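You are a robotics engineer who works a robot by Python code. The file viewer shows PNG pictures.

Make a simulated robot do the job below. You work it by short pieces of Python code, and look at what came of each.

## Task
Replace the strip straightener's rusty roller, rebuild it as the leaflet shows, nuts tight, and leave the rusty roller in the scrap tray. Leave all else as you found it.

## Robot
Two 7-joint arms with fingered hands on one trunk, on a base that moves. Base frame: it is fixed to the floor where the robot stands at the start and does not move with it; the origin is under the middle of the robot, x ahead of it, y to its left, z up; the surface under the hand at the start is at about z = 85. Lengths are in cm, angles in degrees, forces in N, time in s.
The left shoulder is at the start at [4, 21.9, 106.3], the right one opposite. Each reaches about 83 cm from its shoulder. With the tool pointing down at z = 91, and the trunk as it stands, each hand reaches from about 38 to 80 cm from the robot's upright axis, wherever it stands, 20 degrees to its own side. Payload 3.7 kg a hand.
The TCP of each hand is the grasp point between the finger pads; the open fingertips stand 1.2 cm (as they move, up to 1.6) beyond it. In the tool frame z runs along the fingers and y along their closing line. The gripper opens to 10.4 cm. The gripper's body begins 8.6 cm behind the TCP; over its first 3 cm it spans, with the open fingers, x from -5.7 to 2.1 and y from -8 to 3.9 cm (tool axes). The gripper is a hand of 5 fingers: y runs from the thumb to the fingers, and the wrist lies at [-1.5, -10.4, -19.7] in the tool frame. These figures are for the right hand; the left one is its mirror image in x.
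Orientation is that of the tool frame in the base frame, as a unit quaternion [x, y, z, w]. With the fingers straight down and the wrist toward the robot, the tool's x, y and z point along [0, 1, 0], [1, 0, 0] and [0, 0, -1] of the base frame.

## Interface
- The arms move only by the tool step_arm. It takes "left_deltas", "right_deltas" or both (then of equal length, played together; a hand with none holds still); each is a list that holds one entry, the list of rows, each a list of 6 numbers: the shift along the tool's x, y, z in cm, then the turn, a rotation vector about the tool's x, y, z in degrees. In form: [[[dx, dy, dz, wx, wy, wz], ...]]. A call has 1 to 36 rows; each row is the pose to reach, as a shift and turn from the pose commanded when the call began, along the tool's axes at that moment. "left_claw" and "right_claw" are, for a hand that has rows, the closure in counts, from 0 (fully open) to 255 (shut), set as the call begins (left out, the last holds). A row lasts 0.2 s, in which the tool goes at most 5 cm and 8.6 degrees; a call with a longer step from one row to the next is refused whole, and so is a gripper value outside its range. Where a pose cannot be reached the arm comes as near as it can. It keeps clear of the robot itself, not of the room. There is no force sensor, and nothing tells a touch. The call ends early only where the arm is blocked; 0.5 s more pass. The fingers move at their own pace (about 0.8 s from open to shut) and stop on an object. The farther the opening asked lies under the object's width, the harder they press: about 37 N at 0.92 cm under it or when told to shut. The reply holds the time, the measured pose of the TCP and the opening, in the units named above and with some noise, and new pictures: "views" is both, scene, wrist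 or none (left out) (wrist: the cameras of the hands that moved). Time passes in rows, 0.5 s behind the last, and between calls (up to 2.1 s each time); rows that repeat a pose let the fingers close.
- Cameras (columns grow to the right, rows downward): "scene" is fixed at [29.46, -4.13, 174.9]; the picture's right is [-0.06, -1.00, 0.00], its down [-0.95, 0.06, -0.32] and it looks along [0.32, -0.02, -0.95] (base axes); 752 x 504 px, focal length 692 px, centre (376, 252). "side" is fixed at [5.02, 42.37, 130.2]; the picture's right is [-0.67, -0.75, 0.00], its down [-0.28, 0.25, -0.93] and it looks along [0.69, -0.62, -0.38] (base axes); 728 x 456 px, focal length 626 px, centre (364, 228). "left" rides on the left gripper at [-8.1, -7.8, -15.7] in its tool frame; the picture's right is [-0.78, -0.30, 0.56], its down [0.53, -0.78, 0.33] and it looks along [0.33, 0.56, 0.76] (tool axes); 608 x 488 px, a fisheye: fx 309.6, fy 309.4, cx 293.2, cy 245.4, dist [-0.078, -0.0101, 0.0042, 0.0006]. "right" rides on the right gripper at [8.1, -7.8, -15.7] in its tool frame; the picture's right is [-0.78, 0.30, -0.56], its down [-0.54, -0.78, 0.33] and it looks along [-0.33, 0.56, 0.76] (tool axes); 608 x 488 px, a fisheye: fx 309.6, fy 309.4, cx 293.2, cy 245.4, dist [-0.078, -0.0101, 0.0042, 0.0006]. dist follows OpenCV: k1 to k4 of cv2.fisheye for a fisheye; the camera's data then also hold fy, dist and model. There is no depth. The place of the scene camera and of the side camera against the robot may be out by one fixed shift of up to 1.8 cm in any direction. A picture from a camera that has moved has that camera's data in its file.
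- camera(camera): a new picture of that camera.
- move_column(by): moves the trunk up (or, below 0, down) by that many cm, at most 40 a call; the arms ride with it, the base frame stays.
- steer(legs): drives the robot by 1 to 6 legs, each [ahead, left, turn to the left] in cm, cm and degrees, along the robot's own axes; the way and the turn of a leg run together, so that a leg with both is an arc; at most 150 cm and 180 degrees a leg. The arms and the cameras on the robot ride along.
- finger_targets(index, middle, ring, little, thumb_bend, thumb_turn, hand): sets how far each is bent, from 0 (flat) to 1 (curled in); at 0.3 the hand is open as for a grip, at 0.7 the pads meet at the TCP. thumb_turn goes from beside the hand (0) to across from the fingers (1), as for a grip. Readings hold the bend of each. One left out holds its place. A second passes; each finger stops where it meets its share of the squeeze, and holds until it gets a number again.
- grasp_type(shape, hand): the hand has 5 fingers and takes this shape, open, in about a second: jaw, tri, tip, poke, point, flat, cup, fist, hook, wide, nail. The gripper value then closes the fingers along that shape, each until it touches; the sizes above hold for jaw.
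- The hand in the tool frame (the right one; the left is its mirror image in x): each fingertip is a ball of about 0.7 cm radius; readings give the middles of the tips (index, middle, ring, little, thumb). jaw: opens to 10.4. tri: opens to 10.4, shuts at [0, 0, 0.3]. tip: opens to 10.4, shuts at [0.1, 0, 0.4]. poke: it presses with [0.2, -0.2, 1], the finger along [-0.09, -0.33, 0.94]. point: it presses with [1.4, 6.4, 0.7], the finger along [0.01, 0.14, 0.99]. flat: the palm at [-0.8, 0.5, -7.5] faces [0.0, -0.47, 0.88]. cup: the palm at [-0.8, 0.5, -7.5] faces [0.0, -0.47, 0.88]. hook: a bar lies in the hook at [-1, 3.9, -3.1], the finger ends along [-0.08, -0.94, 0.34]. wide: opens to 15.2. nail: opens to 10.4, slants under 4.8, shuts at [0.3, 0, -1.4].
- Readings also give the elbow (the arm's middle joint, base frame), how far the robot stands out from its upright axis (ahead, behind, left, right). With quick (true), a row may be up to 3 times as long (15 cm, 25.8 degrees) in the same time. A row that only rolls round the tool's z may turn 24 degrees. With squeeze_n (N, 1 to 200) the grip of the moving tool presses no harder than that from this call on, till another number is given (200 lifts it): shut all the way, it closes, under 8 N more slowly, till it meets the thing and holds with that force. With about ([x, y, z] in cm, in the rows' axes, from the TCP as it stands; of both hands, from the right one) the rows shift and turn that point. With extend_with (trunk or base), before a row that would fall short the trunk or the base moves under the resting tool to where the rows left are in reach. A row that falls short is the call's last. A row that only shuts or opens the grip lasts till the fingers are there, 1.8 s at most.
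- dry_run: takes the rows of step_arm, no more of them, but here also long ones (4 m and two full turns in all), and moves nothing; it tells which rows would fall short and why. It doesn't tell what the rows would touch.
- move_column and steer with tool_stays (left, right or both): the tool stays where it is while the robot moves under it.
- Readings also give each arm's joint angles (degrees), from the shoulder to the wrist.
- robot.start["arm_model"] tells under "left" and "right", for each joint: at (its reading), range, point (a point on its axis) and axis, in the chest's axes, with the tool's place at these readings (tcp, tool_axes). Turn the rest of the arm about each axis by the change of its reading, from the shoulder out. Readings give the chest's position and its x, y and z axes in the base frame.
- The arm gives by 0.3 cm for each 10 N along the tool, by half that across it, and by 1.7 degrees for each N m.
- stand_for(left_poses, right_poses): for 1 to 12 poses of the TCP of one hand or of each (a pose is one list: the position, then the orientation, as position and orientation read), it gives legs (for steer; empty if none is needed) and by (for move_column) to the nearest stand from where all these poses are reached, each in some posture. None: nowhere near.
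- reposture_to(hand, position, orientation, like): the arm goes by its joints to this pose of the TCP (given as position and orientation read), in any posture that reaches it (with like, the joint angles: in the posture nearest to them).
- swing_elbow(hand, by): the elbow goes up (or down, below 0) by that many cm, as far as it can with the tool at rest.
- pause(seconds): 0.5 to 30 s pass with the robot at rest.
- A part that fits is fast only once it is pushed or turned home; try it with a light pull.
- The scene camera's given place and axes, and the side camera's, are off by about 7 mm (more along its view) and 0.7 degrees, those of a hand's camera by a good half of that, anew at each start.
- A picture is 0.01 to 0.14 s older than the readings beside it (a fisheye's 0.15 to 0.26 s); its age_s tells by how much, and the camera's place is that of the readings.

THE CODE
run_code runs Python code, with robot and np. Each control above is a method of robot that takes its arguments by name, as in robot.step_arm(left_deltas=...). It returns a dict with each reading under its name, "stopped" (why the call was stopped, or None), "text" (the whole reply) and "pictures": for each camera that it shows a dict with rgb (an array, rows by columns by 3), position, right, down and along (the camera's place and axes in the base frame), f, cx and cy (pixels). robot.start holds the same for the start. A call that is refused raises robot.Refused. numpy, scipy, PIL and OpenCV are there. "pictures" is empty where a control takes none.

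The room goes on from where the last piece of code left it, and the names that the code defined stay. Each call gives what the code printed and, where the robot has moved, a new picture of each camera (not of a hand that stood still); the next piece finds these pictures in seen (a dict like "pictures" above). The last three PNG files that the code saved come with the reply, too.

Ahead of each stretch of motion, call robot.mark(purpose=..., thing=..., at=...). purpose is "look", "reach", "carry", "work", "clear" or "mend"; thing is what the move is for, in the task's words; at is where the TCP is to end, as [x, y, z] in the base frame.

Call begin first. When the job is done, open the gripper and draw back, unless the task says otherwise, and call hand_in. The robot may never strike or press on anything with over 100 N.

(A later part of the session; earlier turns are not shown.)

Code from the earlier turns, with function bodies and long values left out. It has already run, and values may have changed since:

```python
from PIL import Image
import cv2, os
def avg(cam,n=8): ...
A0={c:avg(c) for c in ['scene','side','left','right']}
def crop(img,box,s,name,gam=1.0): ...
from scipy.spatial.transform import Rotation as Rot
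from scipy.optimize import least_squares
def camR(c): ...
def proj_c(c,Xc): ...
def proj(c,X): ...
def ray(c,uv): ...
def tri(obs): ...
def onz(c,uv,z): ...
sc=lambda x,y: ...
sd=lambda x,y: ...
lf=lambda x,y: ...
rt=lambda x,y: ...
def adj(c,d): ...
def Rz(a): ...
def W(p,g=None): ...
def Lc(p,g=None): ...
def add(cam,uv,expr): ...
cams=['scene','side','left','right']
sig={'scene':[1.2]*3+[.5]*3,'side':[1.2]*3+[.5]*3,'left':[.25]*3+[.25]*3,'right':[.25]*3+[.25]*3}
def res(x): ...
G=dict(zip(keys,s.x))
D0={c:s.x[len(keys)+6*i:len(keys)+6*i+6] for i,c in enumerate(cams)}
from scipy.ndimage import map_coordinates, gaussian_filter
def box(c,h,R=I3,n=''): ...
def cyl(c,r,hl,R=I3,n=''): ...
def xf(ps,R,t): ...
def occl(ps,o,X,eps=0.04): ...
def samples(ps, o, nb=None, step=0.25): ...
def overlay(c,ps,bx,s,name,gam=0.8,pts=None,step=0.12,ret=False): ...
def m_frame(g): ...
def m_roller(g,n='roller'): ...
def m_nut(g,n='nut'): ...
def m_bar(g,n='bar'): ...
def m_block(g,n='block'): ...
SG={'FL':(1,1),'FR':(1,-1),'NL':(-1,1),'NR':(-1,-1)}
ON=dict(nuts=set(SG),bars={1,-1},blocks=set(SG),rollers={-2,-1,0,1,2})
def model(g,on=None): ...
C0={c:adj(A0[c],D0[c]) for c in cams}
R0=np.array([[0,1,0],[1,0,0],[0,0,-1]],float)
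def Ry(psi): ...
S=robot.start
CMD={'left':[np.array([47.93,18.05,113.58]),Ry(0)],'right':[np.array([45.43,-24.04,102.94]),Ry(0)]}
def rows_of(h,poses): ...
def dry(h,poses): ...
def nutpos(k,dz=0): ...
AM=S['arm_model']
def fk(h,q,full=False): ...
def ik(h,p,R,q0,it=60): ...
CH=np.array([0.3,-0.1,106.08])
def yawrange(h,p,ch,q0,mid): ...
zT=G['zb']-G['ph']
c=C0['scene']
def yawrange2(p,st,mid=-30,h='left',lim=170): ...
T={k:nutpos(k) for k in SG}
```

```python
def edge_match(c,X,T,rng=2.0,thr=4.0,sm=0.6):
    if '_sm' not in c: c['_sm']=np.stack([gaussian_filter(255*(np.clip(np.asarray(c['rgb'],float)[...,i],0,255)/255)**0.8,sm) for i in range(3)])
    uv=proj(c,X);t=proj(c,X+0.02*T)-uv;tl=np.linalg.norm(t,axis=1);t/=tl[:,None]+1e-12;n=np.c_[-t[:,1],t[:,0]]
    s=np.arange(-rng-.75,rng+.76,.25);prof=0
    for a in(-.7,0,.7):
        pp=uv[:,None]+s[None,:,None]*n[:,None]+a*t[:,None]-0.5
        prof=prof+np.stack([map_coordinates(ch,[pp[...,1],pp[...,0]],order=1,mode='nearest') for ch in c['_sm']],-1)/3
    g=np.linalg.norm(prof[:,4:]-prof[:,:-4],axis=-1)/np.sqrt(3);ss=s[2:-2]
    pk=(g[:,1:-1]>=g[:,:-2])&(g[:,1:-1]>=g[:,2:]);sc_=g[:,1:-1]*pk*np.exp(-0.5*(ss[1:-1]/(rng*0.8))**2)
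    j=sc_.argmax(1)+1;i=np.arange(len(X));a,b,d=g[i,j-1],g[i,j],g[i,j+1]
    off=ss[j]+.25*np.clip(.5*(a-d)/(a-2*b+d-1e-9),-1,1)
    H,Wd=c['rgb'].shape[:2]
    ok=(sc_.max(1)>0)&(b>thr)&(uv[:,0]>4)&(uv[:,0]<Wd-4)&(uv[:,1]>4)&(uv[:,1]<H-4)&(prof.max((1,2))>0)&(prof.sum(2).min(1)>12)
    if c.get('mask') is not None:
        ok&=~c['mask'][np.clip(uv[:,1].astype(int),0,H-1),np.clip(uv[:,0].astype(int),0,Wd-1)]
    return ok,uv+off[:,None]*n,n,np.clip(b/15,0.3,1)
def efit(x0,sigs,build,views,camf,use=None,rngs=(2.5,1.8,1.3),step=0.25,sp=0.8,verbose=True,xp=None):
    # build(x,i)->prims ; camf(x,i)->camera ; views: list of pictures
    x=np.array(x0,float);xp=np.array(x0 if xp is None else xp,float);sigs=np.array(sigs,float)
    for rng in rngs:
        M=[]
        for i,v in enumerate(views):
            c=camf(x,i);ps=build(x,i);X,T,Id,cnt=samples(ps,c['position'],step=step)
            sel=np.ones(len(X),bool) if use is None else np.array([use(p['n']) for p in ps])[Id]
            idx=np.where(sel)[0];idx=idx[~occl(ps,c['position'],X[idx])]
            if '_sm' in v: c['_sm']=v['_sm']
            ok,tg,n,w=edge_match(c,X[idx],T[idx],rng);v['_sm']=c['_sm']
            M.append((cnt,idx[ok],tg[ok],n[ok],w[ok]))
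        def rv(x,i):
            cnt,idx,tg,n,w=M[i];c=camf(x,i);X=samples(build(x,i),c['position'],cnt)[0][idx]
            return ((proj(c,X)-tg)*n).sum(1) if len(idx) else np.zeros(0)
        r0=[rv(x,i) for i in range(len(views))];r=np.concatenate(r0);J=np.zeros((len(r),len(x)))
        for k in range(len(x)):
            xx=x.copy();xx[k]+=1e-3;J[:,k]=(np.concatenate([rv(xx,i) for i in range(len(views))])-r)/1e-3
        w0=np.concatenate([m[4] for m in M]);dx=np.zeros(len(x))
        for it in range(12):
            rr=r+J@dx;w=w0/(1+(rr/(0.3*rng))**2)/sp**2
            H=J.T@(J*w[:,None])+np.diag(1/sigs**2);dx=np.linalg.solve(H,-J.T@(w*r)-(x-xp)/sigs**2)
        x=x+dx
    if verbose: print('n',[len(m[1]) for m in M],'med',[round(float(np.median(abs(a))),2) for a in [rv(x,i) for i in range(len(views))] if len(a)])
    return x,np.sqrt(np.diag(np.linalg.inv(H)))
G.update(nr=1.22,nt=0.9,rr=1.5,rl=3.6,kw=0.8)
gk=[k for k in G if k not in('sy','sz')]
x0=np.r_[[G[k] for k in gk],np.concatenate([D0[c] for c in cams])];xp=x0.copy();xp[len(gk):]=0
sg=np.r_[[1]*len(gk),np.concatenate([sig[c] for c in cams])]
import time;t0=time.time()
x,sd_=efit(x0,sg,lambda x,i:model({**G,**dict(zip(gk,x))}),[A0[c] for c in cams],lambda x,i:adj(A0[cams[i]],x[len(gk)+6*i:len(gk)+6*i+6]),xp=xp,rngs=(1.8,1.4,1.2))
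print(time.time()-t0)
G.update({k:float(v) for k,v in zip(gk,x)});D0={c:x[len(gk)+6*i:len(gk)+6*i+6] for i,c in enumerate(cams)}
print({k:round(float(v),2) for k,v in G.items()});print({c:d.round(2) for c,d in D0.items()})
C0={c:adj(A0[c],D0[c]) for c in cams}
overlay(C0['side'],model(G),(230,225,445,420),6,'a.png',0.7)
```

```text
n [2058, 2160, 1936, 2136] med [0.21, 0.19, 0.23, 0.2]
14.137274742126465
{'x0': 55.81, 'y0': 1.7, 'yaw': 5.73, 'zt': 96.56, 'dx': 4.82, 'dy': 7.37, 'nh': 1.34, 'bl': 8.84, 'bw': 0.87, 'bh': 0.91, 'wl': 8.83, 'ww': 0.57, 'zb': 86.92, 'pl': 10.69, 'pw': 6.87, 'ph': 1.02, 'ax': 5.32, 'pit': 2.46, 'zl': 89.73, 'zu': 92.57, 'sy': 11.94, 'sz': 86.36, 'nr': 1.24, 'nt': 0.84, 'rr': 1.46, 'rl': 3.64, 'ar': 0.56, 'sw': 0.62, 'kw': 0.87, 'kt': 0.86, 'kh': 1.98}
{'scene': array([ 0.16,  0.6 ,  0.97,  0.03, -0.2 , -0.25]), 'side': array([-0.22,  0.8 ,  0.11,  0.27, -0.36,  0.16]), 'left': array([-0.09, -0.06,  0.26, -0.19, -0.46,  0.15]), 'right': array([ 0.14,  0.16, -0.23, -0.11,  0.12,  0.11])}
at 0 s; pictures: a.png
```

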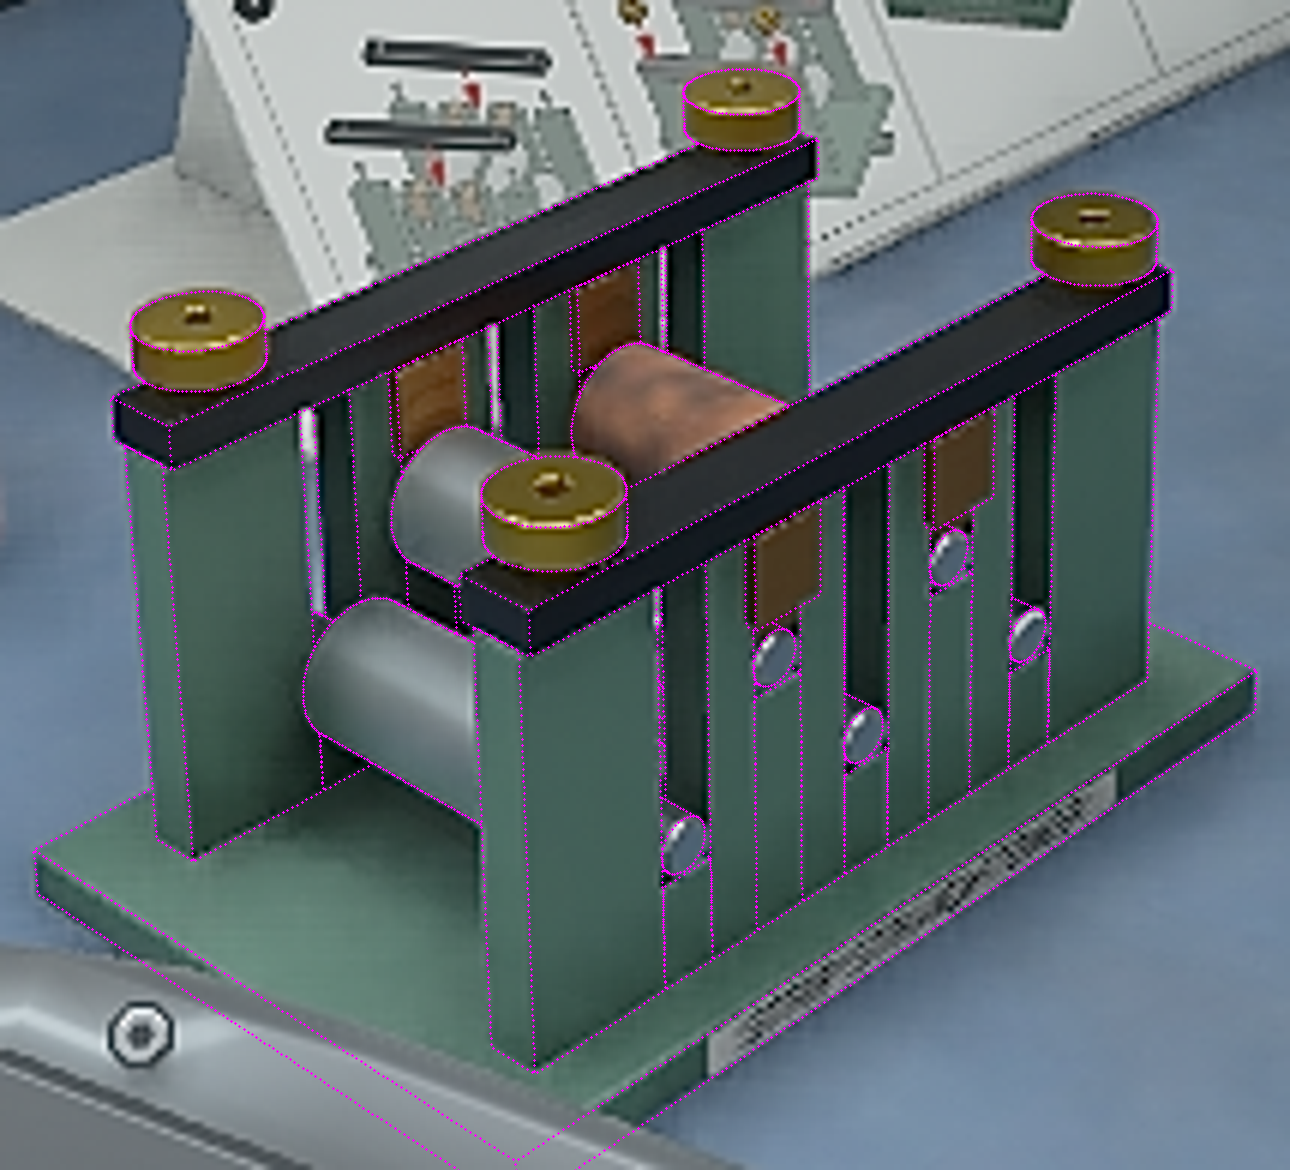

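```python
robot.mark(purpose='reach',thing='nut',at=[55.2,0.9,113.6])
r=robot.steer(legs=[[4,1,-20]]);print(r['text'])
r=robot.grasp_type(shape='tri',hand='left');print(r['text'])
LAST=r
```

```text
time_s: 1.9
left_position: [55.41, 1.1, 113.5]
left_orientation: [0.817, 0.577, -0.001, -0.001]
left_opening: 10.39
left_shape: jaw
left_bend: [0.3, 0.3, 0.3, 0.3, 0.3, 0.97]
left_fingertips: [[-0.62, 5.76, 0.31], [1.11, 5.92, 0.35], [2.77, 6.08, -0.09], [4.35, 5.74, -1.95], [-0.05, -5.88, 0.2]]
left_joint angles: [101.5, 35.7, -50.5, 98.0, 71.2, -115.2, 50.9]
left_elbow: [45.19, 27.41, 112.71]
right_position: [38.78, -37.66, 102.88]
right_orientation: [0.817, 0.577, 0.001, -0.001]
right_opening: 10.35
right_shape: jaw
right_bend: [0.3, 0.3, 0.3, 0.3, 0.3, 0.97]
right_fingertips: [[0.58, 5.83, 0.36], [-1.09, 5.88, 0.52], [-2.8, 5.93, 0.06], [-4.23, 5.71, -1.92], [-0.07, -5.9, 0.17]]
right_joint angles: [-16.4, 135.3, 30.5, 117.4, 101.5, -51.7, 55.1]
right_elbow: [1.1, -44.84, 127.83]
trunk travel left (down, up): [-30.0, 17.1]
robot x, y, heading: [4.5, 0.32, -19.8]
stands out: [55.6, 39.8, 47.0, 51.4]
chest position: [4.29, 0.11, 106.21]
chest axes: [[0.9418, -0.3361, -0.0015], [0.3361, 0.9418, 0.0003], [0.0013, -0.0007, 1.0]]
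time_s: 2.8
left_position: [55.37, 1.1, 113.51]
left_orientation: [0.817, 0.577, -0.001, -0.001]
left_opening: 10.22
left_shape: tri
left_bend: [0.31, 0.3, 0.93, 0.92, 0.3, 0.97]
left_fingertips: [[-0.82, 5.85, 0.34], [0.94, 5.97, 0.41], [2.49, -0.69, -5.18], [3.69, -0.9, -5.57], [-0.05, -5.88, 0.2]]
left_joint angles: [101.5, 35.7, -50.5, 98.0, 71.2, -115.2, 51.0]
left_elbow: [45.19, 27.41, 112.71]
right_position: [38.75, -37.65, 102.89]
right_orientation: [0.817, 0.577, 0.0, -0.001]
right_opening: 10.35
right_shape: jaw
right_bend: [0.3, 0.3, 0.3, 0.3, 0.3, 0.97]
right_fingertips: [[0.58, 5.83, 0.36], [-1.09, 5.88, 0.52], [-2.8, 5.93, 0.06], [-4.23, 5.71, -1.92], [-0.07, -5.9, 0.17]]
right_joint angles: [-16.4, 135.3, 30.5, 117.4, 101.5, -51.7, 55.1]
right_elbow: [1.1, -44.84, 127.83]
trunk travel left (down, up): [-30.0, 17.1]
robot x, y, heading: [4.5, 0.33, -19.8]
stands out: [55.6, 39.8, 47.0, 51.4]
chest position: [4.27, 0.12, 106.21]
chest axes: [[0.9418, -0.336, -0.0013], [0.336, 0.9418, 0.0003], [0.0011, -0.0007, 1.0]]
at 3 s; pictures: scene, right, left, side
```

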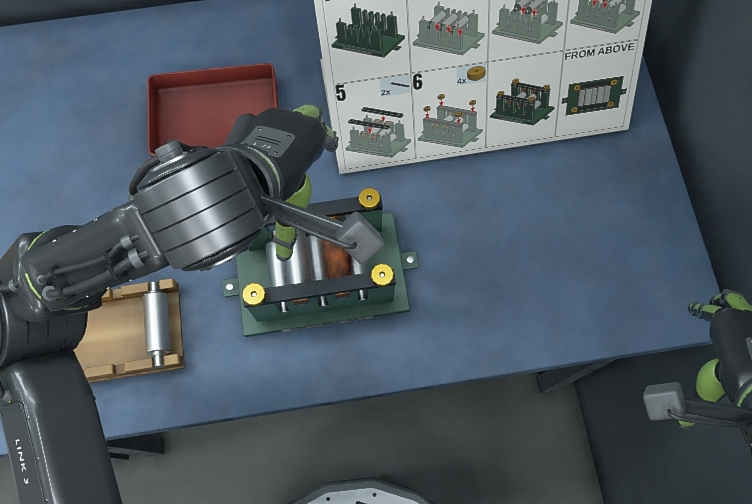

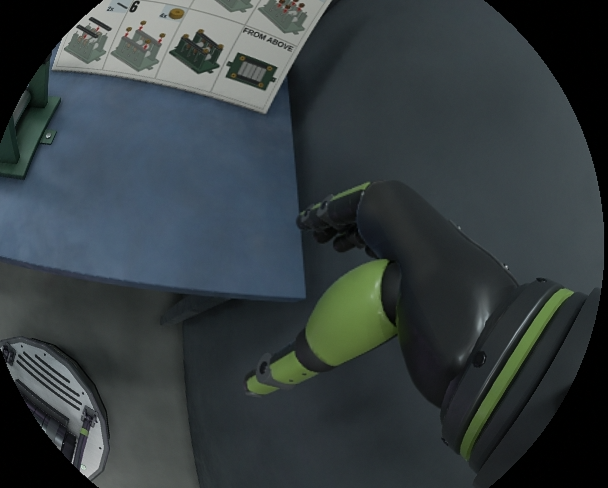

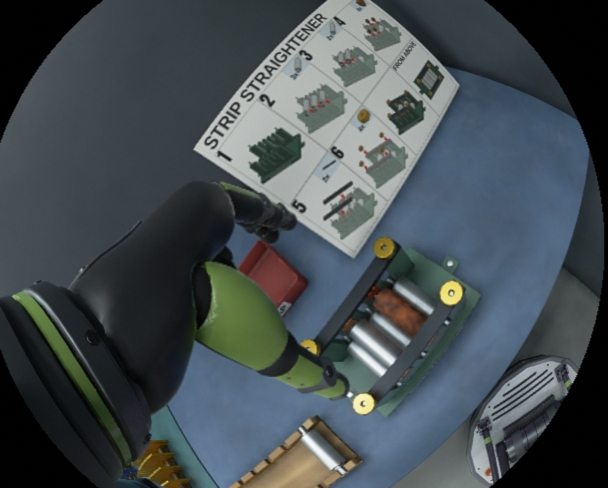

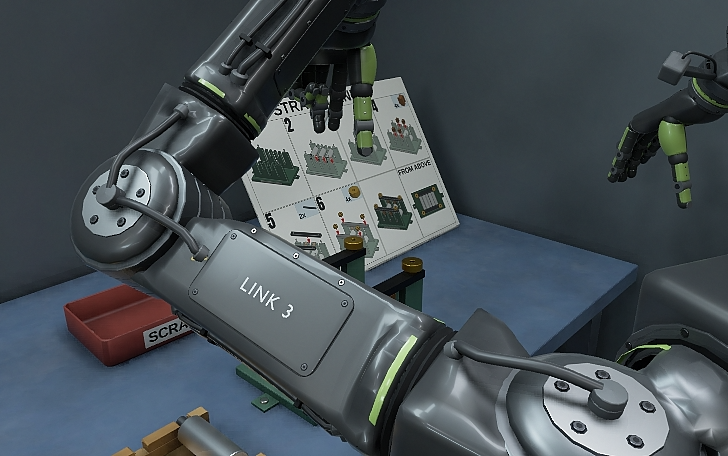

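```python
import copy
from scipy.spatial.transform import Slerp
# camera in tool frame
def toolR(r): return Rot.from_quat(r['left_orientation']).as_matrix()
pic=avg('left',6)
RCT=Rot.from_matrix([toolR(S).T@camR(A0['left']),toolR(LAST).T@camR(pic)]).mean().as_matrix()
PCT=np.array([-8.1,-7.8,-15.7])
print(toolR(S).T@(A0['left']['position']-S['left_position']),toolR(LAST).T@(pic['position']-LAST['left_position']))
def yaw_of(R): return np.degrees(np.arctan2(R[1,1],R[0,1]))
Rm=camR(pic)@RCT.T;print(yaw_of(Rm),Rm[:,2])
CMD['left']=[np.array([55.39,1.1,113.51]),Ry(yaw_of(Rm))];YAW=yaw_of(Rm)
LOG=[];VIEWS=[]
def handmask(c,r):
    m=np.zeros((488,608),np.uint8)
    cv2.fillPoly(m,[np.array([(0,280),(70,255),(150,195),(195,172),(240,180),(262,215),(245,262),(290,320),(250,375),(200,385),(150,450),(130,488),(0,488)])],1)
    tips=np.array(r['left_fingertips']);uv=proj_c(c,(tips-PCT)@RCT)
    for i,u in enumerate(uv):
        u=tuple(int(a) for a in u)
        if i==4: cv2.line(m,(235,305),u,1,46);cv2.line(m,(235,305),tuple(int(a) for a in (np.array(u)+(235,305))/2),1,84)
        else: cv2.line(m,(225,210),u,1,40);cv2.line(m,(255,215),u,1,40)
    return m>0
def snap(n=5,tag='',keep=True):
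    v=avg('left',n);v['r']={k:LAST[k] for k in LAST if k.startswith('left_')};v['cmd']=copy.deepcopy(CMD['left']);v['on']=copy.deepcopy(ON);v['tag']=tag;v['mask']=handmask(v,LAST)
    if keep: VIEWS.append(v)
    return v
def status(r):
    R=toolR(r);e=Rot.from_matrix(R@CMD['left'][1].T).as_rotvec(degrees=True)
    print('t',r['time_s'],'stop',r['stopped'],'pos',r['left_position'],'err',(np.array(r['left_position'])-CMD['left'][0]).round(2),'rot',e.round(2),'yaw',round(YAW,1),'open',r['left_opening'])
def play(poses,claw=None,sq=None,quiet=False,**kw):
    # poses: list of (p,yaw) or (p,yaw,R)
    global LAST,YAW
    PR=[(np.array(a[0],float),Ry(a[1]) if len(a)==2 else a[2]) for a in poses]
    if claw is not None: kw['left_claw']=int(claw)
    if sq is not None: kw['squeeze_n']=sq
    r=robot.step_arm(left_deltas=[rows_of('left',PR)],**kw)
    CMD['left']=[PR[-1][0].copy(),PR[-1][1].copy()];YAW=poses[-1][1];LAST=r
    LOG.append((copy.deepcopy(CMD['left']),YAW,{k:r[k] for k in r if k!='pictures'}))
    if not quiet or r['stopped']: status(r)
    if r['stopped'] or 'short' in r['text']: print(r['text']);raise RuntimeError('stopped')
    return r
def path(wps,v=3.5,w=8.0,blend=2.0,vend=None):
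    # smooth path through waypoints (p,yaw); corners rounded; eased
    P_=np.array([np.r_[CMD['left'][0],YAW]]+[np.r_[a[0],a[1]] for a in wps],float)
    d=np.diff(P_,axis=0);T_=np.maximum(np.linalg.norm(d[:,:3],axis=1)/v,abs(d[:,3])/w)+1e-6;t=np.r_[0,np.cumsum(T_)]
    tt=np.linspace(0,t[-1],400);Q=np.stack([np.interp(tt,t,P_[:,k]) for k in range(4)],1)
    if len(wps)>1 and blend>0:
        m=max(1,int(blend/v/t[-1]*400));Qp=np.vstack([2*Q[0]-Q[m:0:-1],Q,2*Q[-1]-Q[-2:-m-2:-1]]);Q=np.stack([np.convolve(Qp[:,k],np.ones(2*m+1)/(2*m+1),'valid') for k in range(4)],1)
    n=int(np.ceil(t[-1]+1.0)) if t[-1]>1 else (1 if t[-1]<0.3 else 2)
    sp=np.ones(n)
    if n>2: sp[0]=0.55;sp[-1]=0.45
    s=np.cumsum(sp)/sp.sum()*t[-1]
    return [(np.array([np.interp(a,tt,Q[:,k]) for k in range(3)]),float(np.interp(a,tt,Q[:,3]))) for a in s]
def go(wps,claw=None,sq=None,v=3.5,w=8.0,blend=2.0,**kw): return play(path(wps,v,w,blend),claw,sq,**kw)
def cnt(op): return int(round(255*(1-op/10.4)))
snap(tag='afterdrive')
B0=avg('scene')
p=nutpos('NR');print(p)
print(dry('left',[(np.r_[p[:2],106],Ry(-75)),(np.r_[p[:2],102],Ry(-130))]+[(p,Ry(a)) for a in range(-130,91,20)]))
robot.mark(purpose='reach',thing='nut',at=[float(p[0]),float(p[1]),98.0])
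r=go([((53,-3.5,106.5),-75)],claw=cnt(4.6));print(r['left_fingertips'],r['left_joint angles'],r['left_elbow'],r['chest position'])
v=snap(tag='in1')
```

```text
[ -8.08        -7.84438171 -15.67787216] [ -8.20377042  -7.8315665  -15.83430191]
-19.59168096599521 [-0.00361406  0.00106687 -0.9999929 ]
[51.75242102 -6.11826412 97.89714938]
every row is in reach
left fingertips at the last pose, as now bent (base frame): [[52.4, -0.2, 97.7], [50.7, -0.1, 97.6], [49.1, -6.7, 103.2], [47.9, -6.9, 103.6], [51.6, -11.9, 97.8]]
t 5.5 stop None pos [52.72, -3.44, 106.62] err [-0.28  0.06  0.12] rot [-0.01  0.11  0.17] yaw -75.0 open 4.52
[[-0.87, 3.06, 0.42], [0.86, 3.03, 0.44], [2.5, -0.65, -5.44], [3.67, -0.93, -6.16], [-0.02, -3.15, 0.25]] [89.9, 39.5, -49.9, 97.8, 93.1, -92.6, 4.2] [45.85, 29.08, 107.71] [4.16, 0.22, 106.25]
at 6 s; pictures: scene, left, side
```

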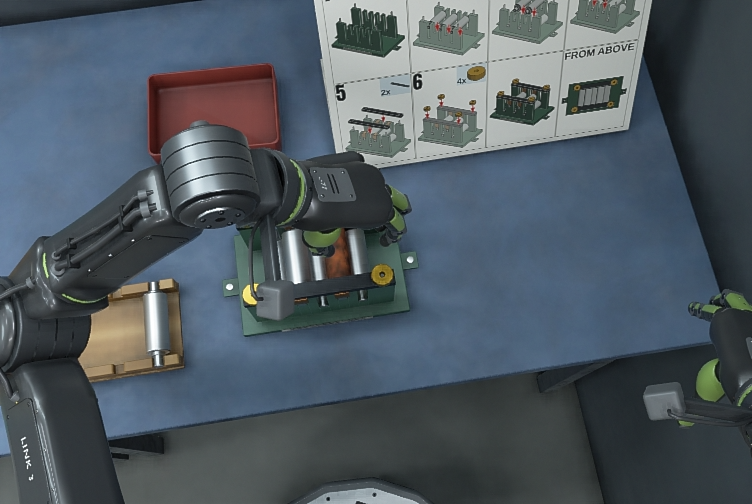

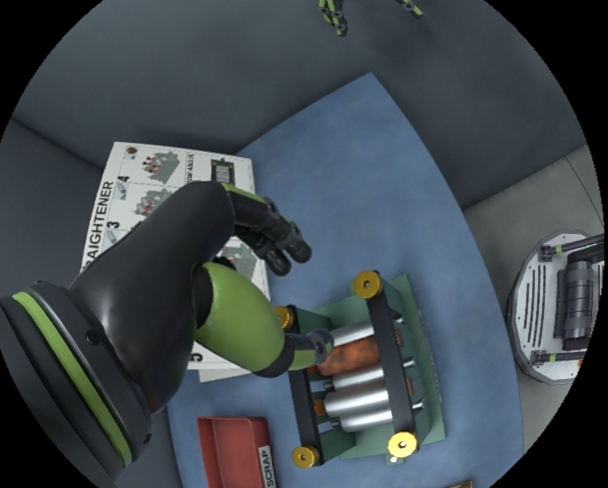

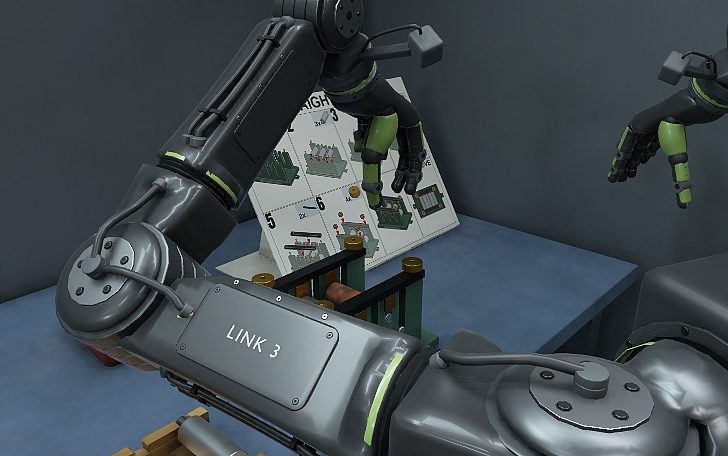

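```python
def cam_from_tool(v,p,R,he=np.zeros(6)):
    c={k:v[k] for k in v if k in('rgb','f','fy','cx','cy','dist','model','mask','_sm')}
    Rc=R@RCT;c['position']=p+R@PCT;c['right'],c['down'],c['along']=Rc.T
    return adj(c,he)
def freecam(v,c0,ps=None,rngs=(5,3,2,1.3),verbose=True):
    ps=ps or model(G,v['on'])
    x,s=efit(np.zeros(6),[1]*3+[2]*3,lambda x,i:ps,[v],lambda x,i:adj(c0,x),rngs=rngs,verbose=verbose)
    return adj(c0,x),x,s
for v in VIEWS:
    c0=cam_from_tool(v,*v['cmd'],D0['left'])
    c,x,s=freecam(v,c0);v['fit']=c
    print(v['tag'],x.round(2),s.round(3),'fit',c['position'].round(2),'cmd',cam_from_tool(v,*v['cmd'])['position'].round(2),'read',v['position'])
overlay(VIEWS[-1]['fit'],model(G),(230,200,470,480),4.5,'a.png',pts=np.array(LAST['left_fingertips'])@CMD['left'][1].T+CMD['left'][0])
m=VIEWS[-1]['mask'];Image.fromarray((VIEWS[-1]['rgb']*(1-0.5*m[...,None])+60*m[...,None]*np.array([1,0,0])).astype(np.uint8)).save('b.png')
```

```text
n [1601] med [0.25]
afterdrive [-0.28  0.3  -0.04 -0.1   0.15  0.04] [0.052 0.054 0.032 0.077 0.082 0.059] fit [ 45.53  -3.47 129.17] cmd [ 45.33  -3.92 129.21] read [ 45.29  -4.02 129.37]
n [1473] med [0.26]
in1 [-0.27  0.23 -0.11 -0.1  -0.02 -0.1 ] [0.036 0.041 0.028 0.077 0.069 0.05 ] fit [ 43.57   1.99 122.23] cmd [ 43.16   1.94 122.2 ] read [ 42.98   1.89 122.58]
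at 6 s; pictures: a.png, b.png
```

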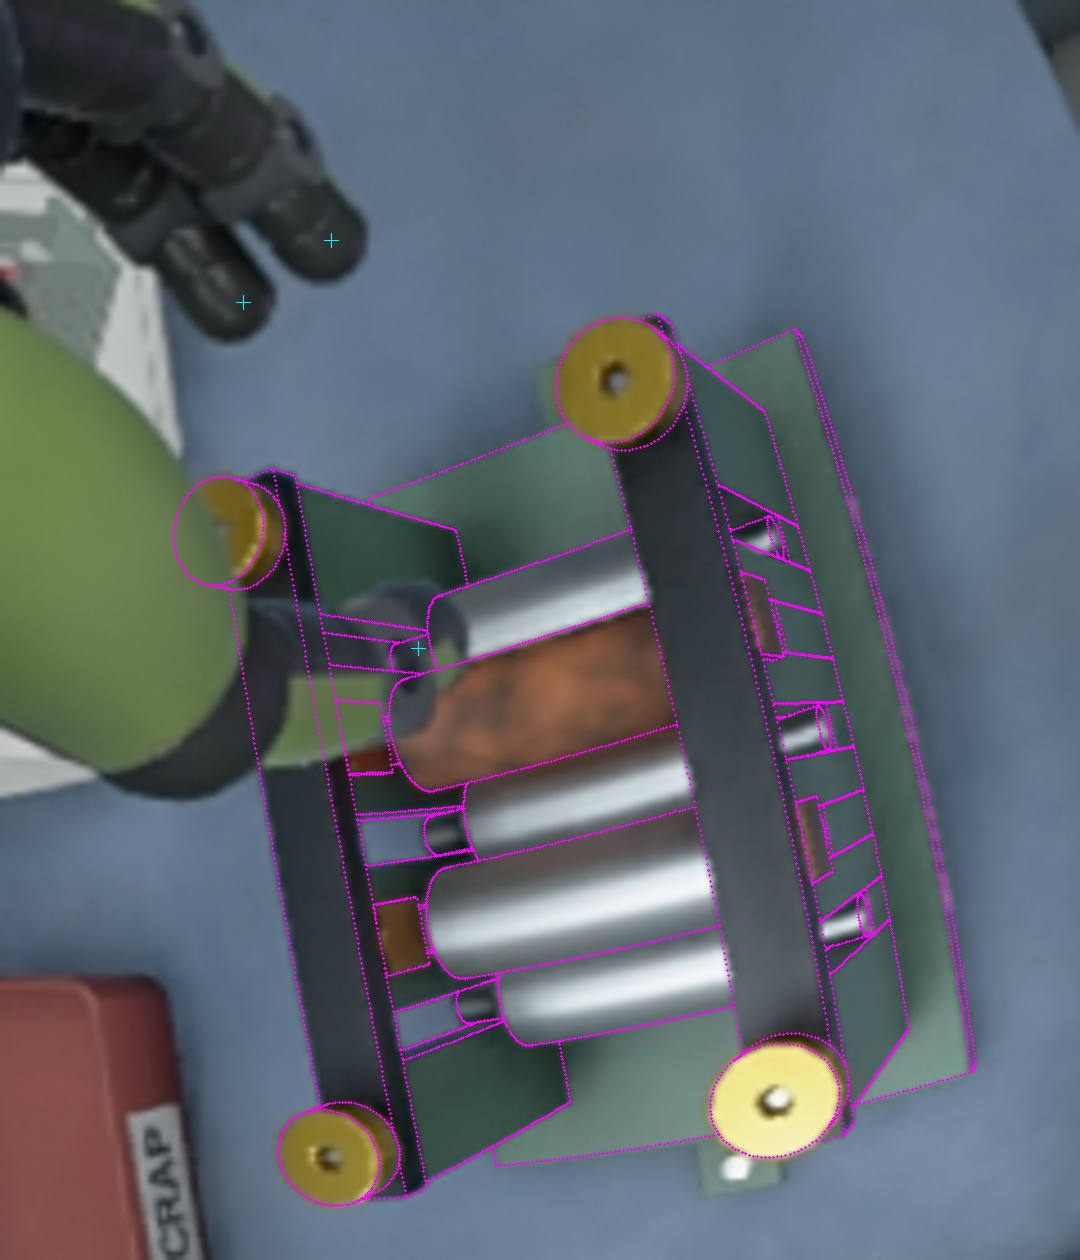

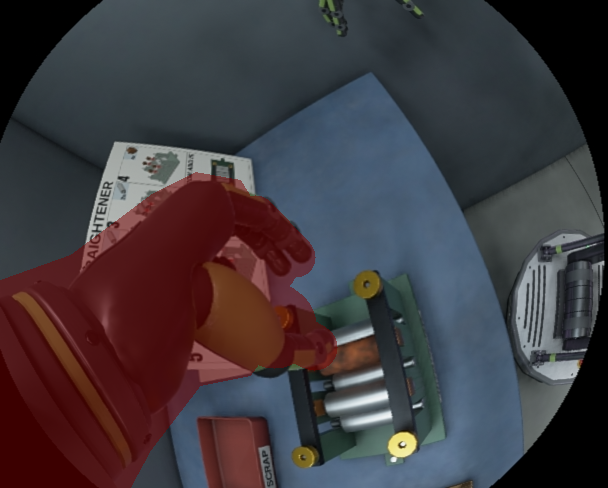

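```python
r=go([((p[0],p[1],101.5),-130)]);print(r['left_fingertips'],r['left_joint angles'],r['left_elbow'],r['chest position'])
v=snap(tag='hoverNR')
HE=D0['left']+np.array([-0.27,0.26,-0.07,-0.1,0.05,-0.03])
c,x,s=freecam(v,cam_from_tool(v,*v['cmd'],HE));v['fit']=c
print(x.round(2),'fit',c['position'].round(2),'cmd',cam_from_tool(v,*v['cmd'])['position'].round(2),'read',v['position'])
def tips_w(): return np.array(LAST['left_fingertips'])@CMD['left'][1].T+CMD['left'][0]
overlay(c,model(G),(230,200,470,440),4.5,'a.png',pts=tips_w())
sv=avg('side');cv_=avg('scene')
overlay(adj(sv,D0['side']),model(G),(330,180,470,300),8,'b.png',0.7,pts=tips_w())
overlay(adj(cv_,D0['scene']),model(G),(310,200,450,320),8,'c.png',0.7,pts=tips_w())
```

```text
t 7.6 stop None pos [51.62, -6.11, 101.77] err [-0.13  0.01  0.27] rot [-0.11  0.04  0.23] yaw -130.0 open 4.53
[[-0.87, 3.06, 0.42], [0.86, 3.03, 0.44], [2.5, -0.65, -5.44], [3.67, -0.93, -6.16], [-0.02, -3.15, 0.25]] [85.9, 26.8, -50.8, 76.9, 110.6, -105.0, -50.5] [46.72, 21.97, 105.32] [4.24, 0.13, 105.79]
n [1478] med [0.24]
[-0.1  -0.24 -0.13 -0.04 -0.09 -0.1 ] fit [ 50.7    4.68 117.42] cmd [ 50.56   5.06 117.2 ] read [ 50.39   5.05 117.52]
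at 8 s; pictures: scene, left, side, a.png, b.png, c.png
```

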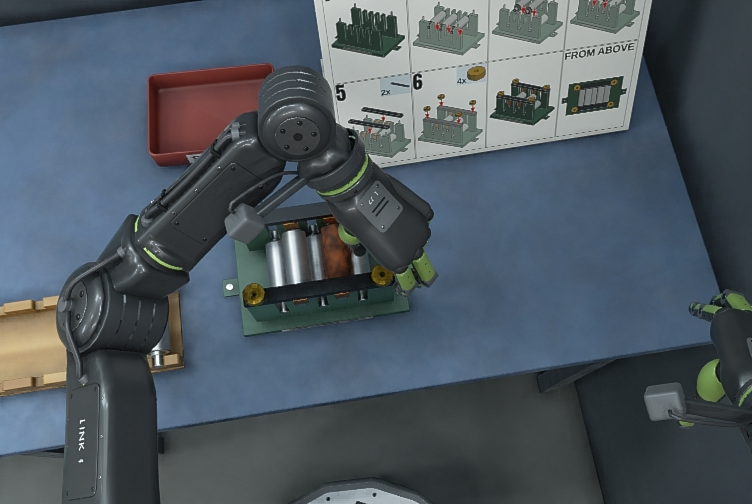

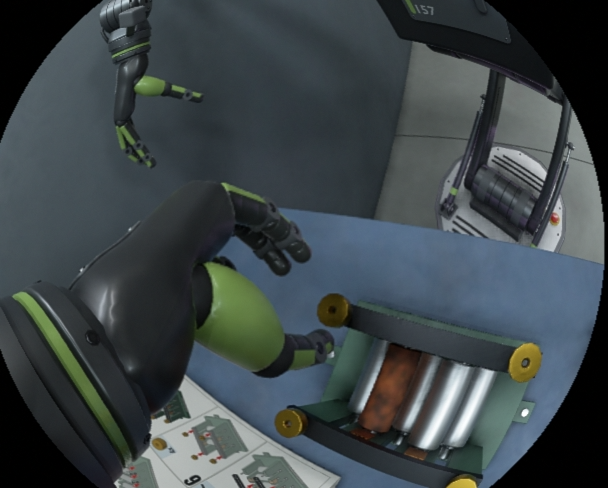

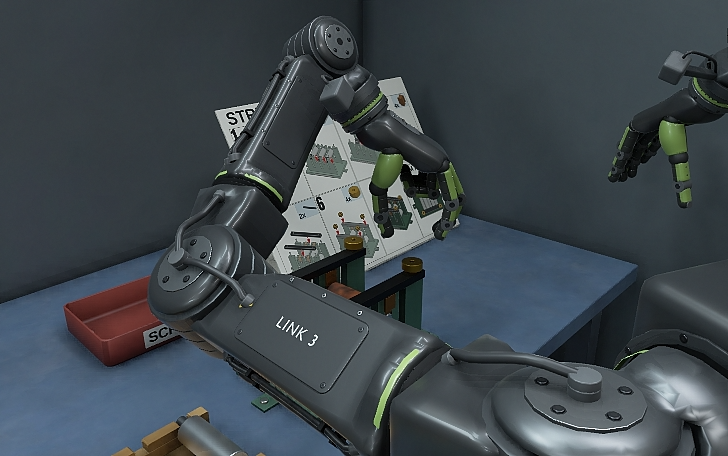

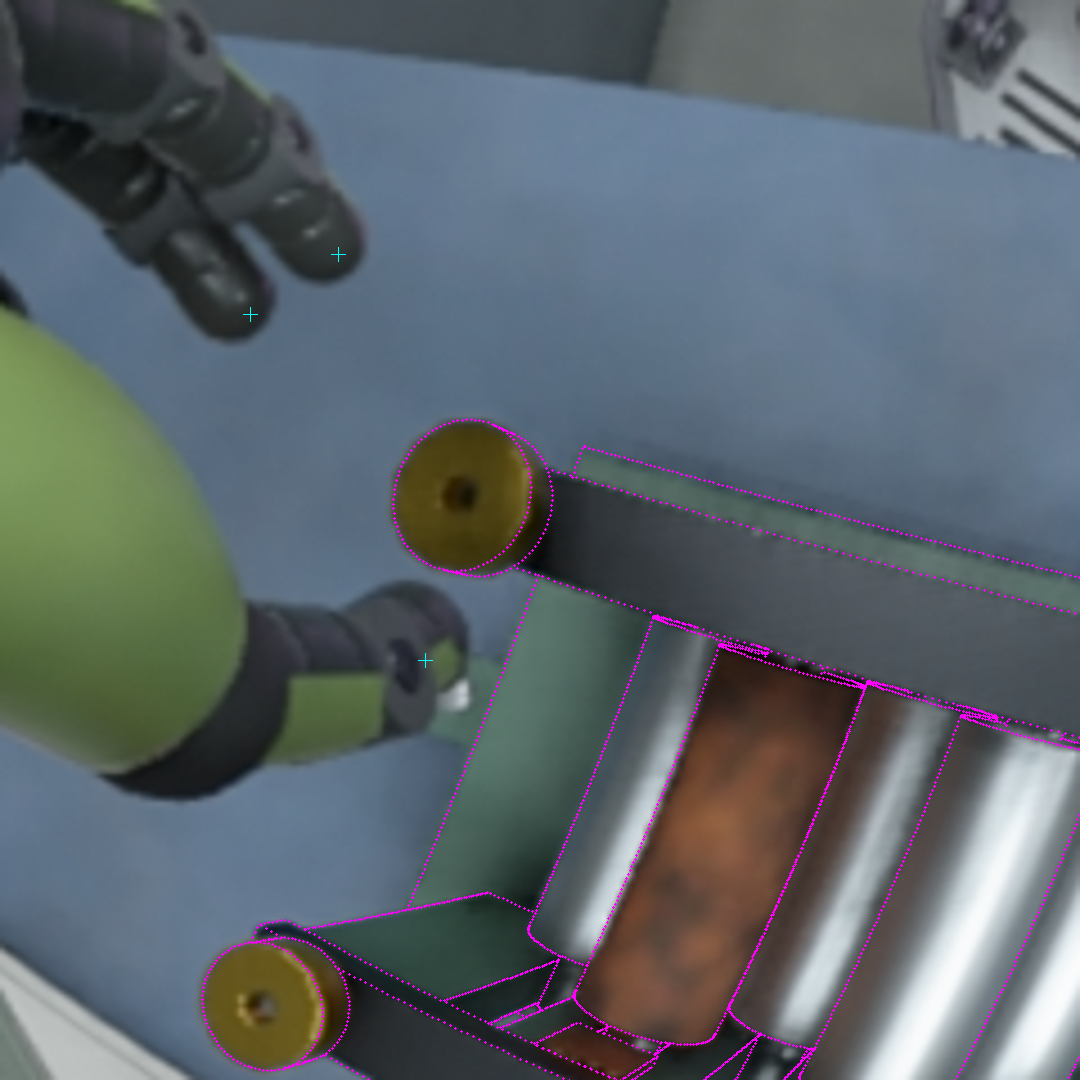

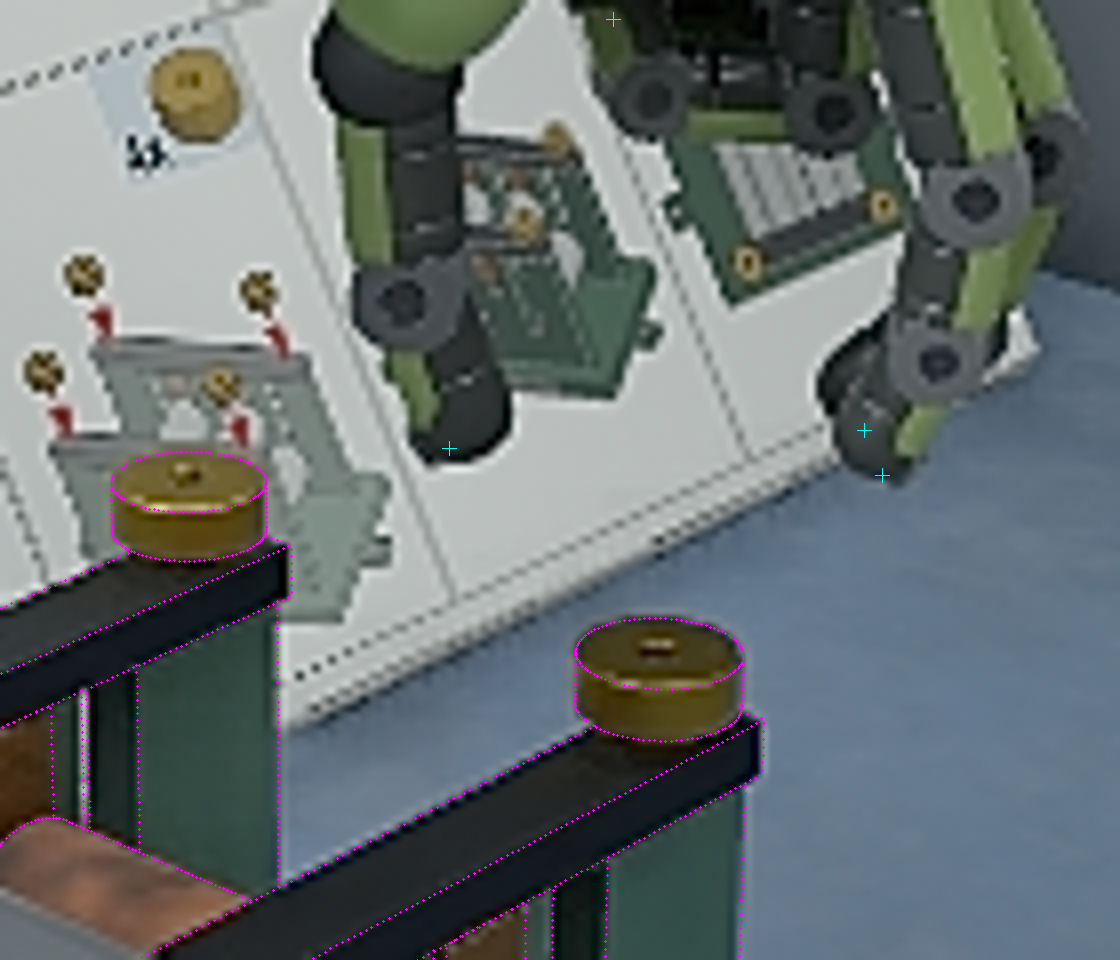

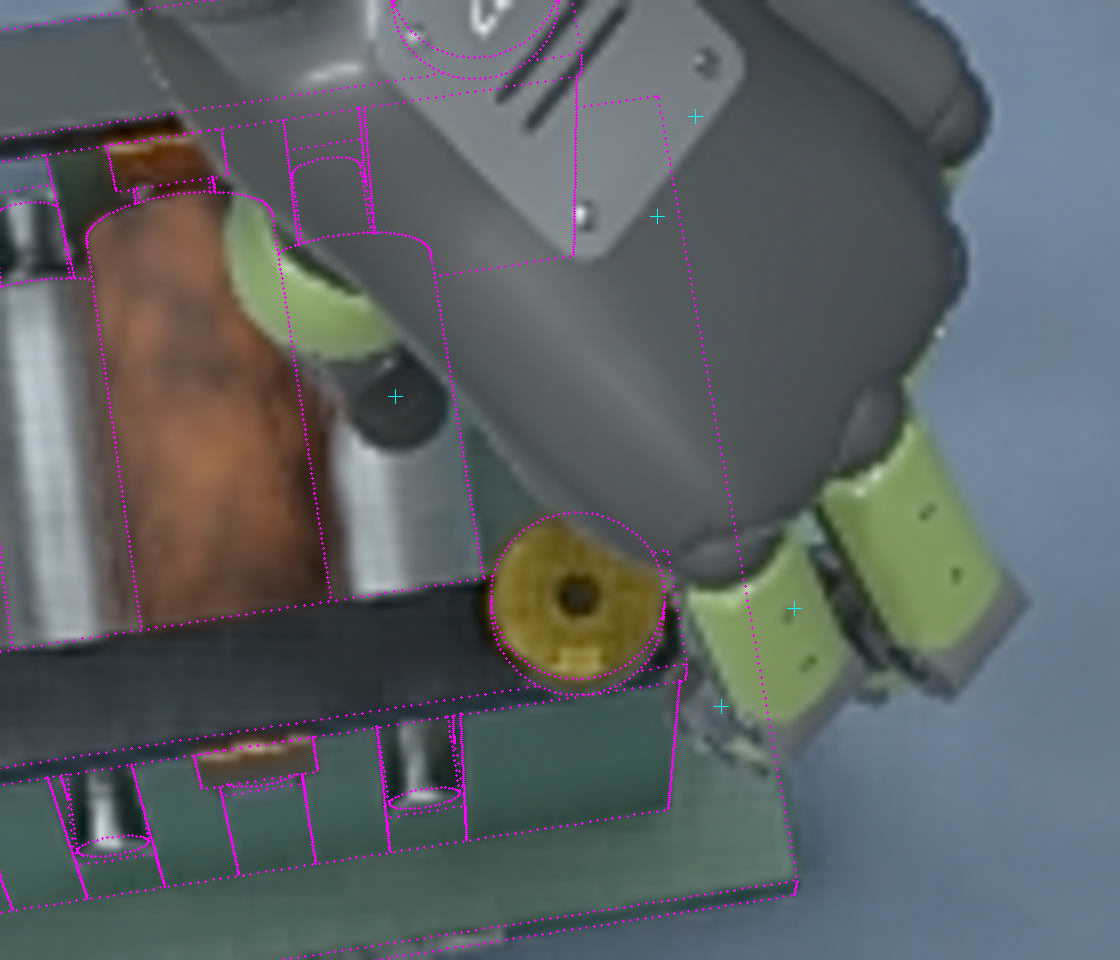

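```python
CS={'side':adj(A0['side'],D0['side']),'scene':adj(A0['scene'],D0['scene'])}
def tool_from_cam(c,he):
    Rc=camR(c)@Rot.from_rotvec(np.radians(he[3:])).as_matrix().T;pc=c['position']-Rc@he[:3]
    R=Rc@RCT.T;return pc-R@PCT,R
tp=np.array(LAST['left_fingertips'])
FT=[(2,'left',tp[0],(230+322/4.5,200+240/4.5)),(2,'left',tp[1],(230+231/4.5,200+299/4.5)),
    (2,'side',tp[0],(330+875/8,180+438/8)),(2,'side',tp[1],(330+858/8,180+387/8)),(2,'side',tp[4],(330+460/8,180+412/8)),(2,'scene',tp[4],(310+398/8,200+402/8))]
def calib(VS,verbose=True):
    def res(x):
        he=x[:6];a=x[6:9];ar=x[9:12];r=[]
        for v in VS:
            p_,R=tool_from_cam(v['fit'],he);r+=list((p_-v['cmd'][0]-a)/[0.06,0.06,0.12]);r+=list((Rot.from_matrix(R@v['cmd'][1].T).as_rotvec(degrees=True)-ar)/0.15)
        for i,cn,t,uv in FT:
            p_,R=tool_from_cam(VIEWS[i]['fit'],he);c=VIEWS[i]['fit'] if cn=='left' else CS[cn]
            r+=list((proj(c,p_+R@t)[0]-uv)/1.2)
        r+=list(he/0.4)+list(ar/0.3);return np.array(r)
    s=least_squares(res,np.zeros(12));he=s.x[:6]
    if verbose:
        print('HE',he.round(2),'off',s.x[6:].round(2));print((res(s.x)[6*len(VS):6*len(VS)+2*len(FT)]*1.2).round(1))
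        for v in VS:
            p_,R=tool_from_cam(v['fit'],he);print(v['tag'],'-cmd',(p_-v['cmd'][0]).round(2),Rot.from_matrix(R@v['cmd'][1].T).as_rotvec(degrees=True).round(2),'-read',(p_-v['r']['left_position']).round(2))
    return he
HE=calib(VIEWS)
```

```text
HE [-0.22  0.25  0.52 -0.26 -0.39  0.18] off [-0.1   0.05  0.43 -0.05  0.02  0.1 ]
[-0.3 -0.7  0.1  0.1  1.6  0.3  1.4  1.1 -0.9  0.2 -0.7 -1.4]
afterdrive -cmd [-0.12  0.04  0.3 ] [-0.02  0.07 -0.01] -read [-0.1   0.04  0.3 ]
in1 -cmd [-0.07  0.09  0.39] [-0.07 -0.03  0.14] -read [0.21 0.03 0.27]
hoverNR -cmd [-0.1   0.03  0.59] [-0.07  0.03  0.2 ] -read [0.03 0.03 0.32]
at 8 s; pictures: none, as the robot has not moved
```

```python
OFF=np.array([-0.1,0.04,0.58])
def locate(tag='',keep=True,ps=None,n=4,rngs=(4,2.5,1.6,1.2)):
    global OFF,TOOL
    v=snap(n,tag,keep);c,x,s=freecam(v,cam_from_tool(v,v['cmd'][0]+OFF,v['cmd'][1],HE),ps=ps,rngs=rngs,verbose=False);v['fit']=c
    p_,R=tool_from_cam(c,HE);TOOL=(p_,R);OFF=p_-v['cmd'][0];v['tool']=TOOL
    print(tag,'tool',p_.round(2),'OFF',OFF.round(2),'rot',Rot.from_matrix(R@v['cmd'][1].T).as_rotvec(degrees=True).round(2),'-read',(p_-LAST['left_position']).round(2),'sd',s[:3].max().round(3))
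    return v
def tips_m(): return np.array(LAST['left_fingertips'])@TOOL[1].T+TOOL[0]
def fixed(cam,n=4):
    v=avg(cam,n);return adj(v,D0[cam])
def around(c,X,half,s,ps=None,pts=None,gam=0.7):
    u=proj(c,X)[0];bx=(int(u[0]-half),int(u[1]-half),int(u[0]-half)+2*half,int(u[1]-half)+2*half)
    return overlay(c,ps,bx,s,None,gam,pts=pts,ret=True)
def tile(ims,name): Image.fromarray(np.hstack(ims)).save(name)
NC=np.array([0,0.05,0])
def at_nut(k,z,yaw): return (np.r_[nutpos(k)[:2],z]-OFF-Ry(yaw)@NC,yaw)
r=go([at_nut('NR',97.92,-130)],v=2);print(r['left_elbow'],r['chest position'])
v=locate('atNR')
tile([around(v['fit'],nutpos('NR'),60,5,None,tips_m()),around(fixed('side'),nutpos('NR'),50,6,None,tips_m())],'a.png')
```

```text
t 8.8 stop None pos [51.85, -6.03, 97.44] err [-0.03  0.09  0.1 ] rot [0.04 0.11 0.23] yaw -130.0 open 4.53
[46.52, 23.02, 102.59] [4.25, 0.18, 106.11]
atNR tool [51.97 -5.99 98.26] OFF [0.08 0.13 0.92] rot [-0.06  0.22  0.18] -read [0.12 0.04 0.82] sd 0.028
at 9 s; pictures: scene, left, side, a.png
```

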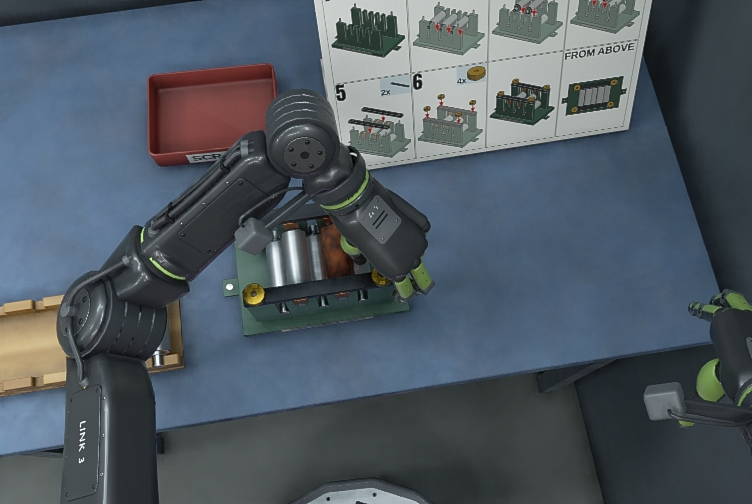

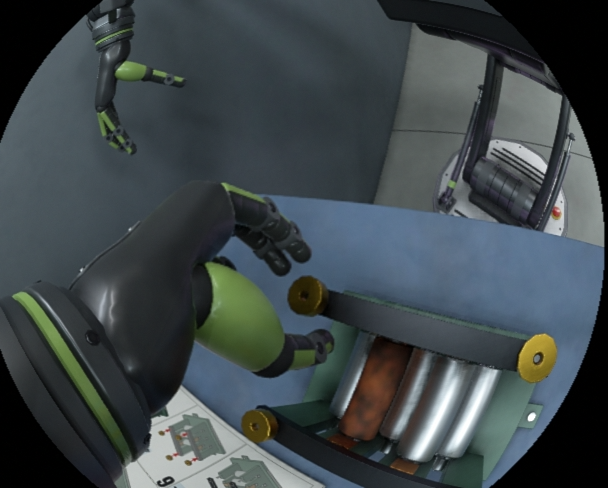

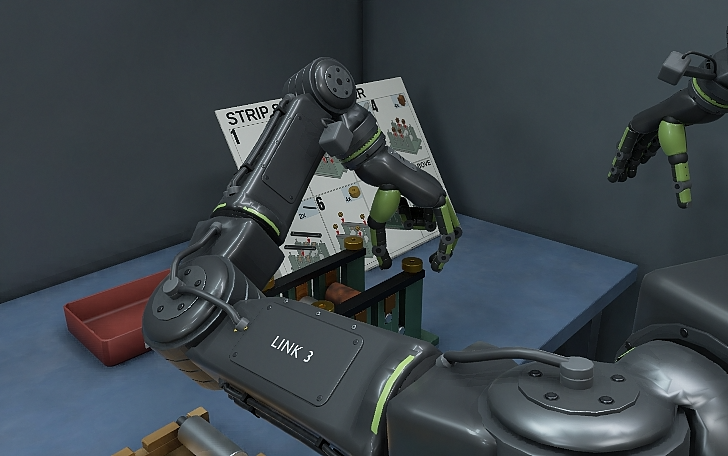

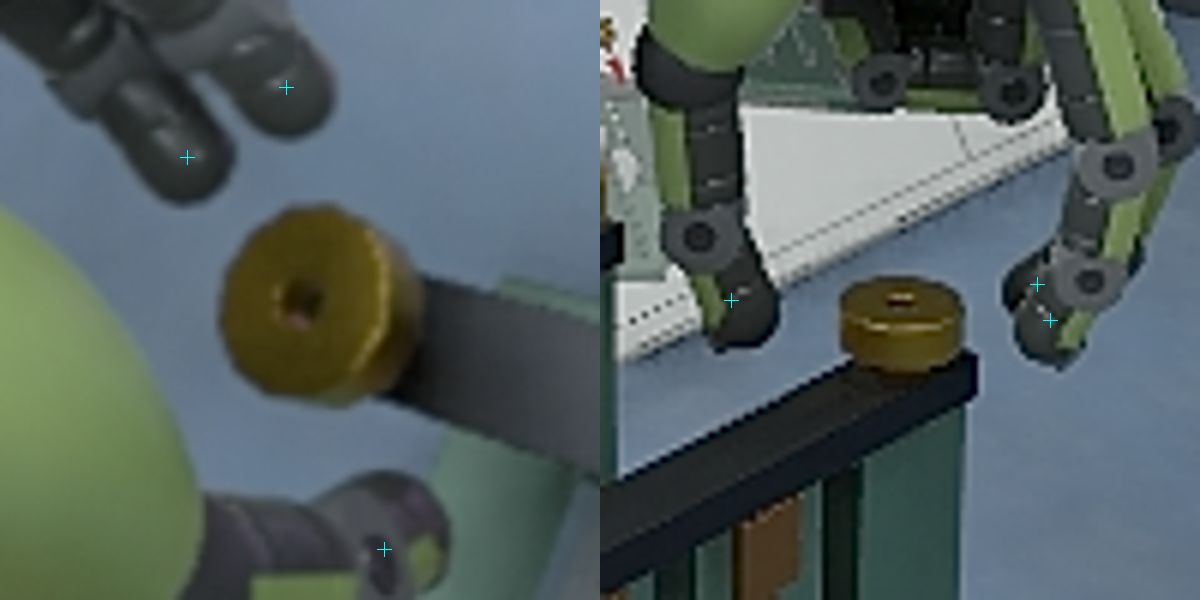

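```python
old=VIEWS[-1]
OFF=np.array([-0.1,0.04,0.58])
v=locate('atNR2')
print(old['position'],v['position'],old['age_s'],v['age_s'],abs(old['rgb']-v['rgb']).mean(),abs(seen['left']['rgb']-v['rgb']).mean())
overlay(v['fit'],model(G),(230,230,590,488),3.6,'a.png',pts=tips_m())
overlay(old['fit'],model(G),(230,230,590,488),3.6,'b.png',pts=tips_m())
```

```text
atNR2 tool [51.97 -5.99 98.26] OFF [0.08 0.13 0.92] rot [-0.06  0.22  0.18] -read [0.12 0.04 0.82] sd 0.028
[ 50.61   4.91 113.32] [ 50.61   4.91 113.32] 0.194 0.194 1.8761321608966062 1.1983522860044578
at 9 s; pictures: a.png, b.png
```

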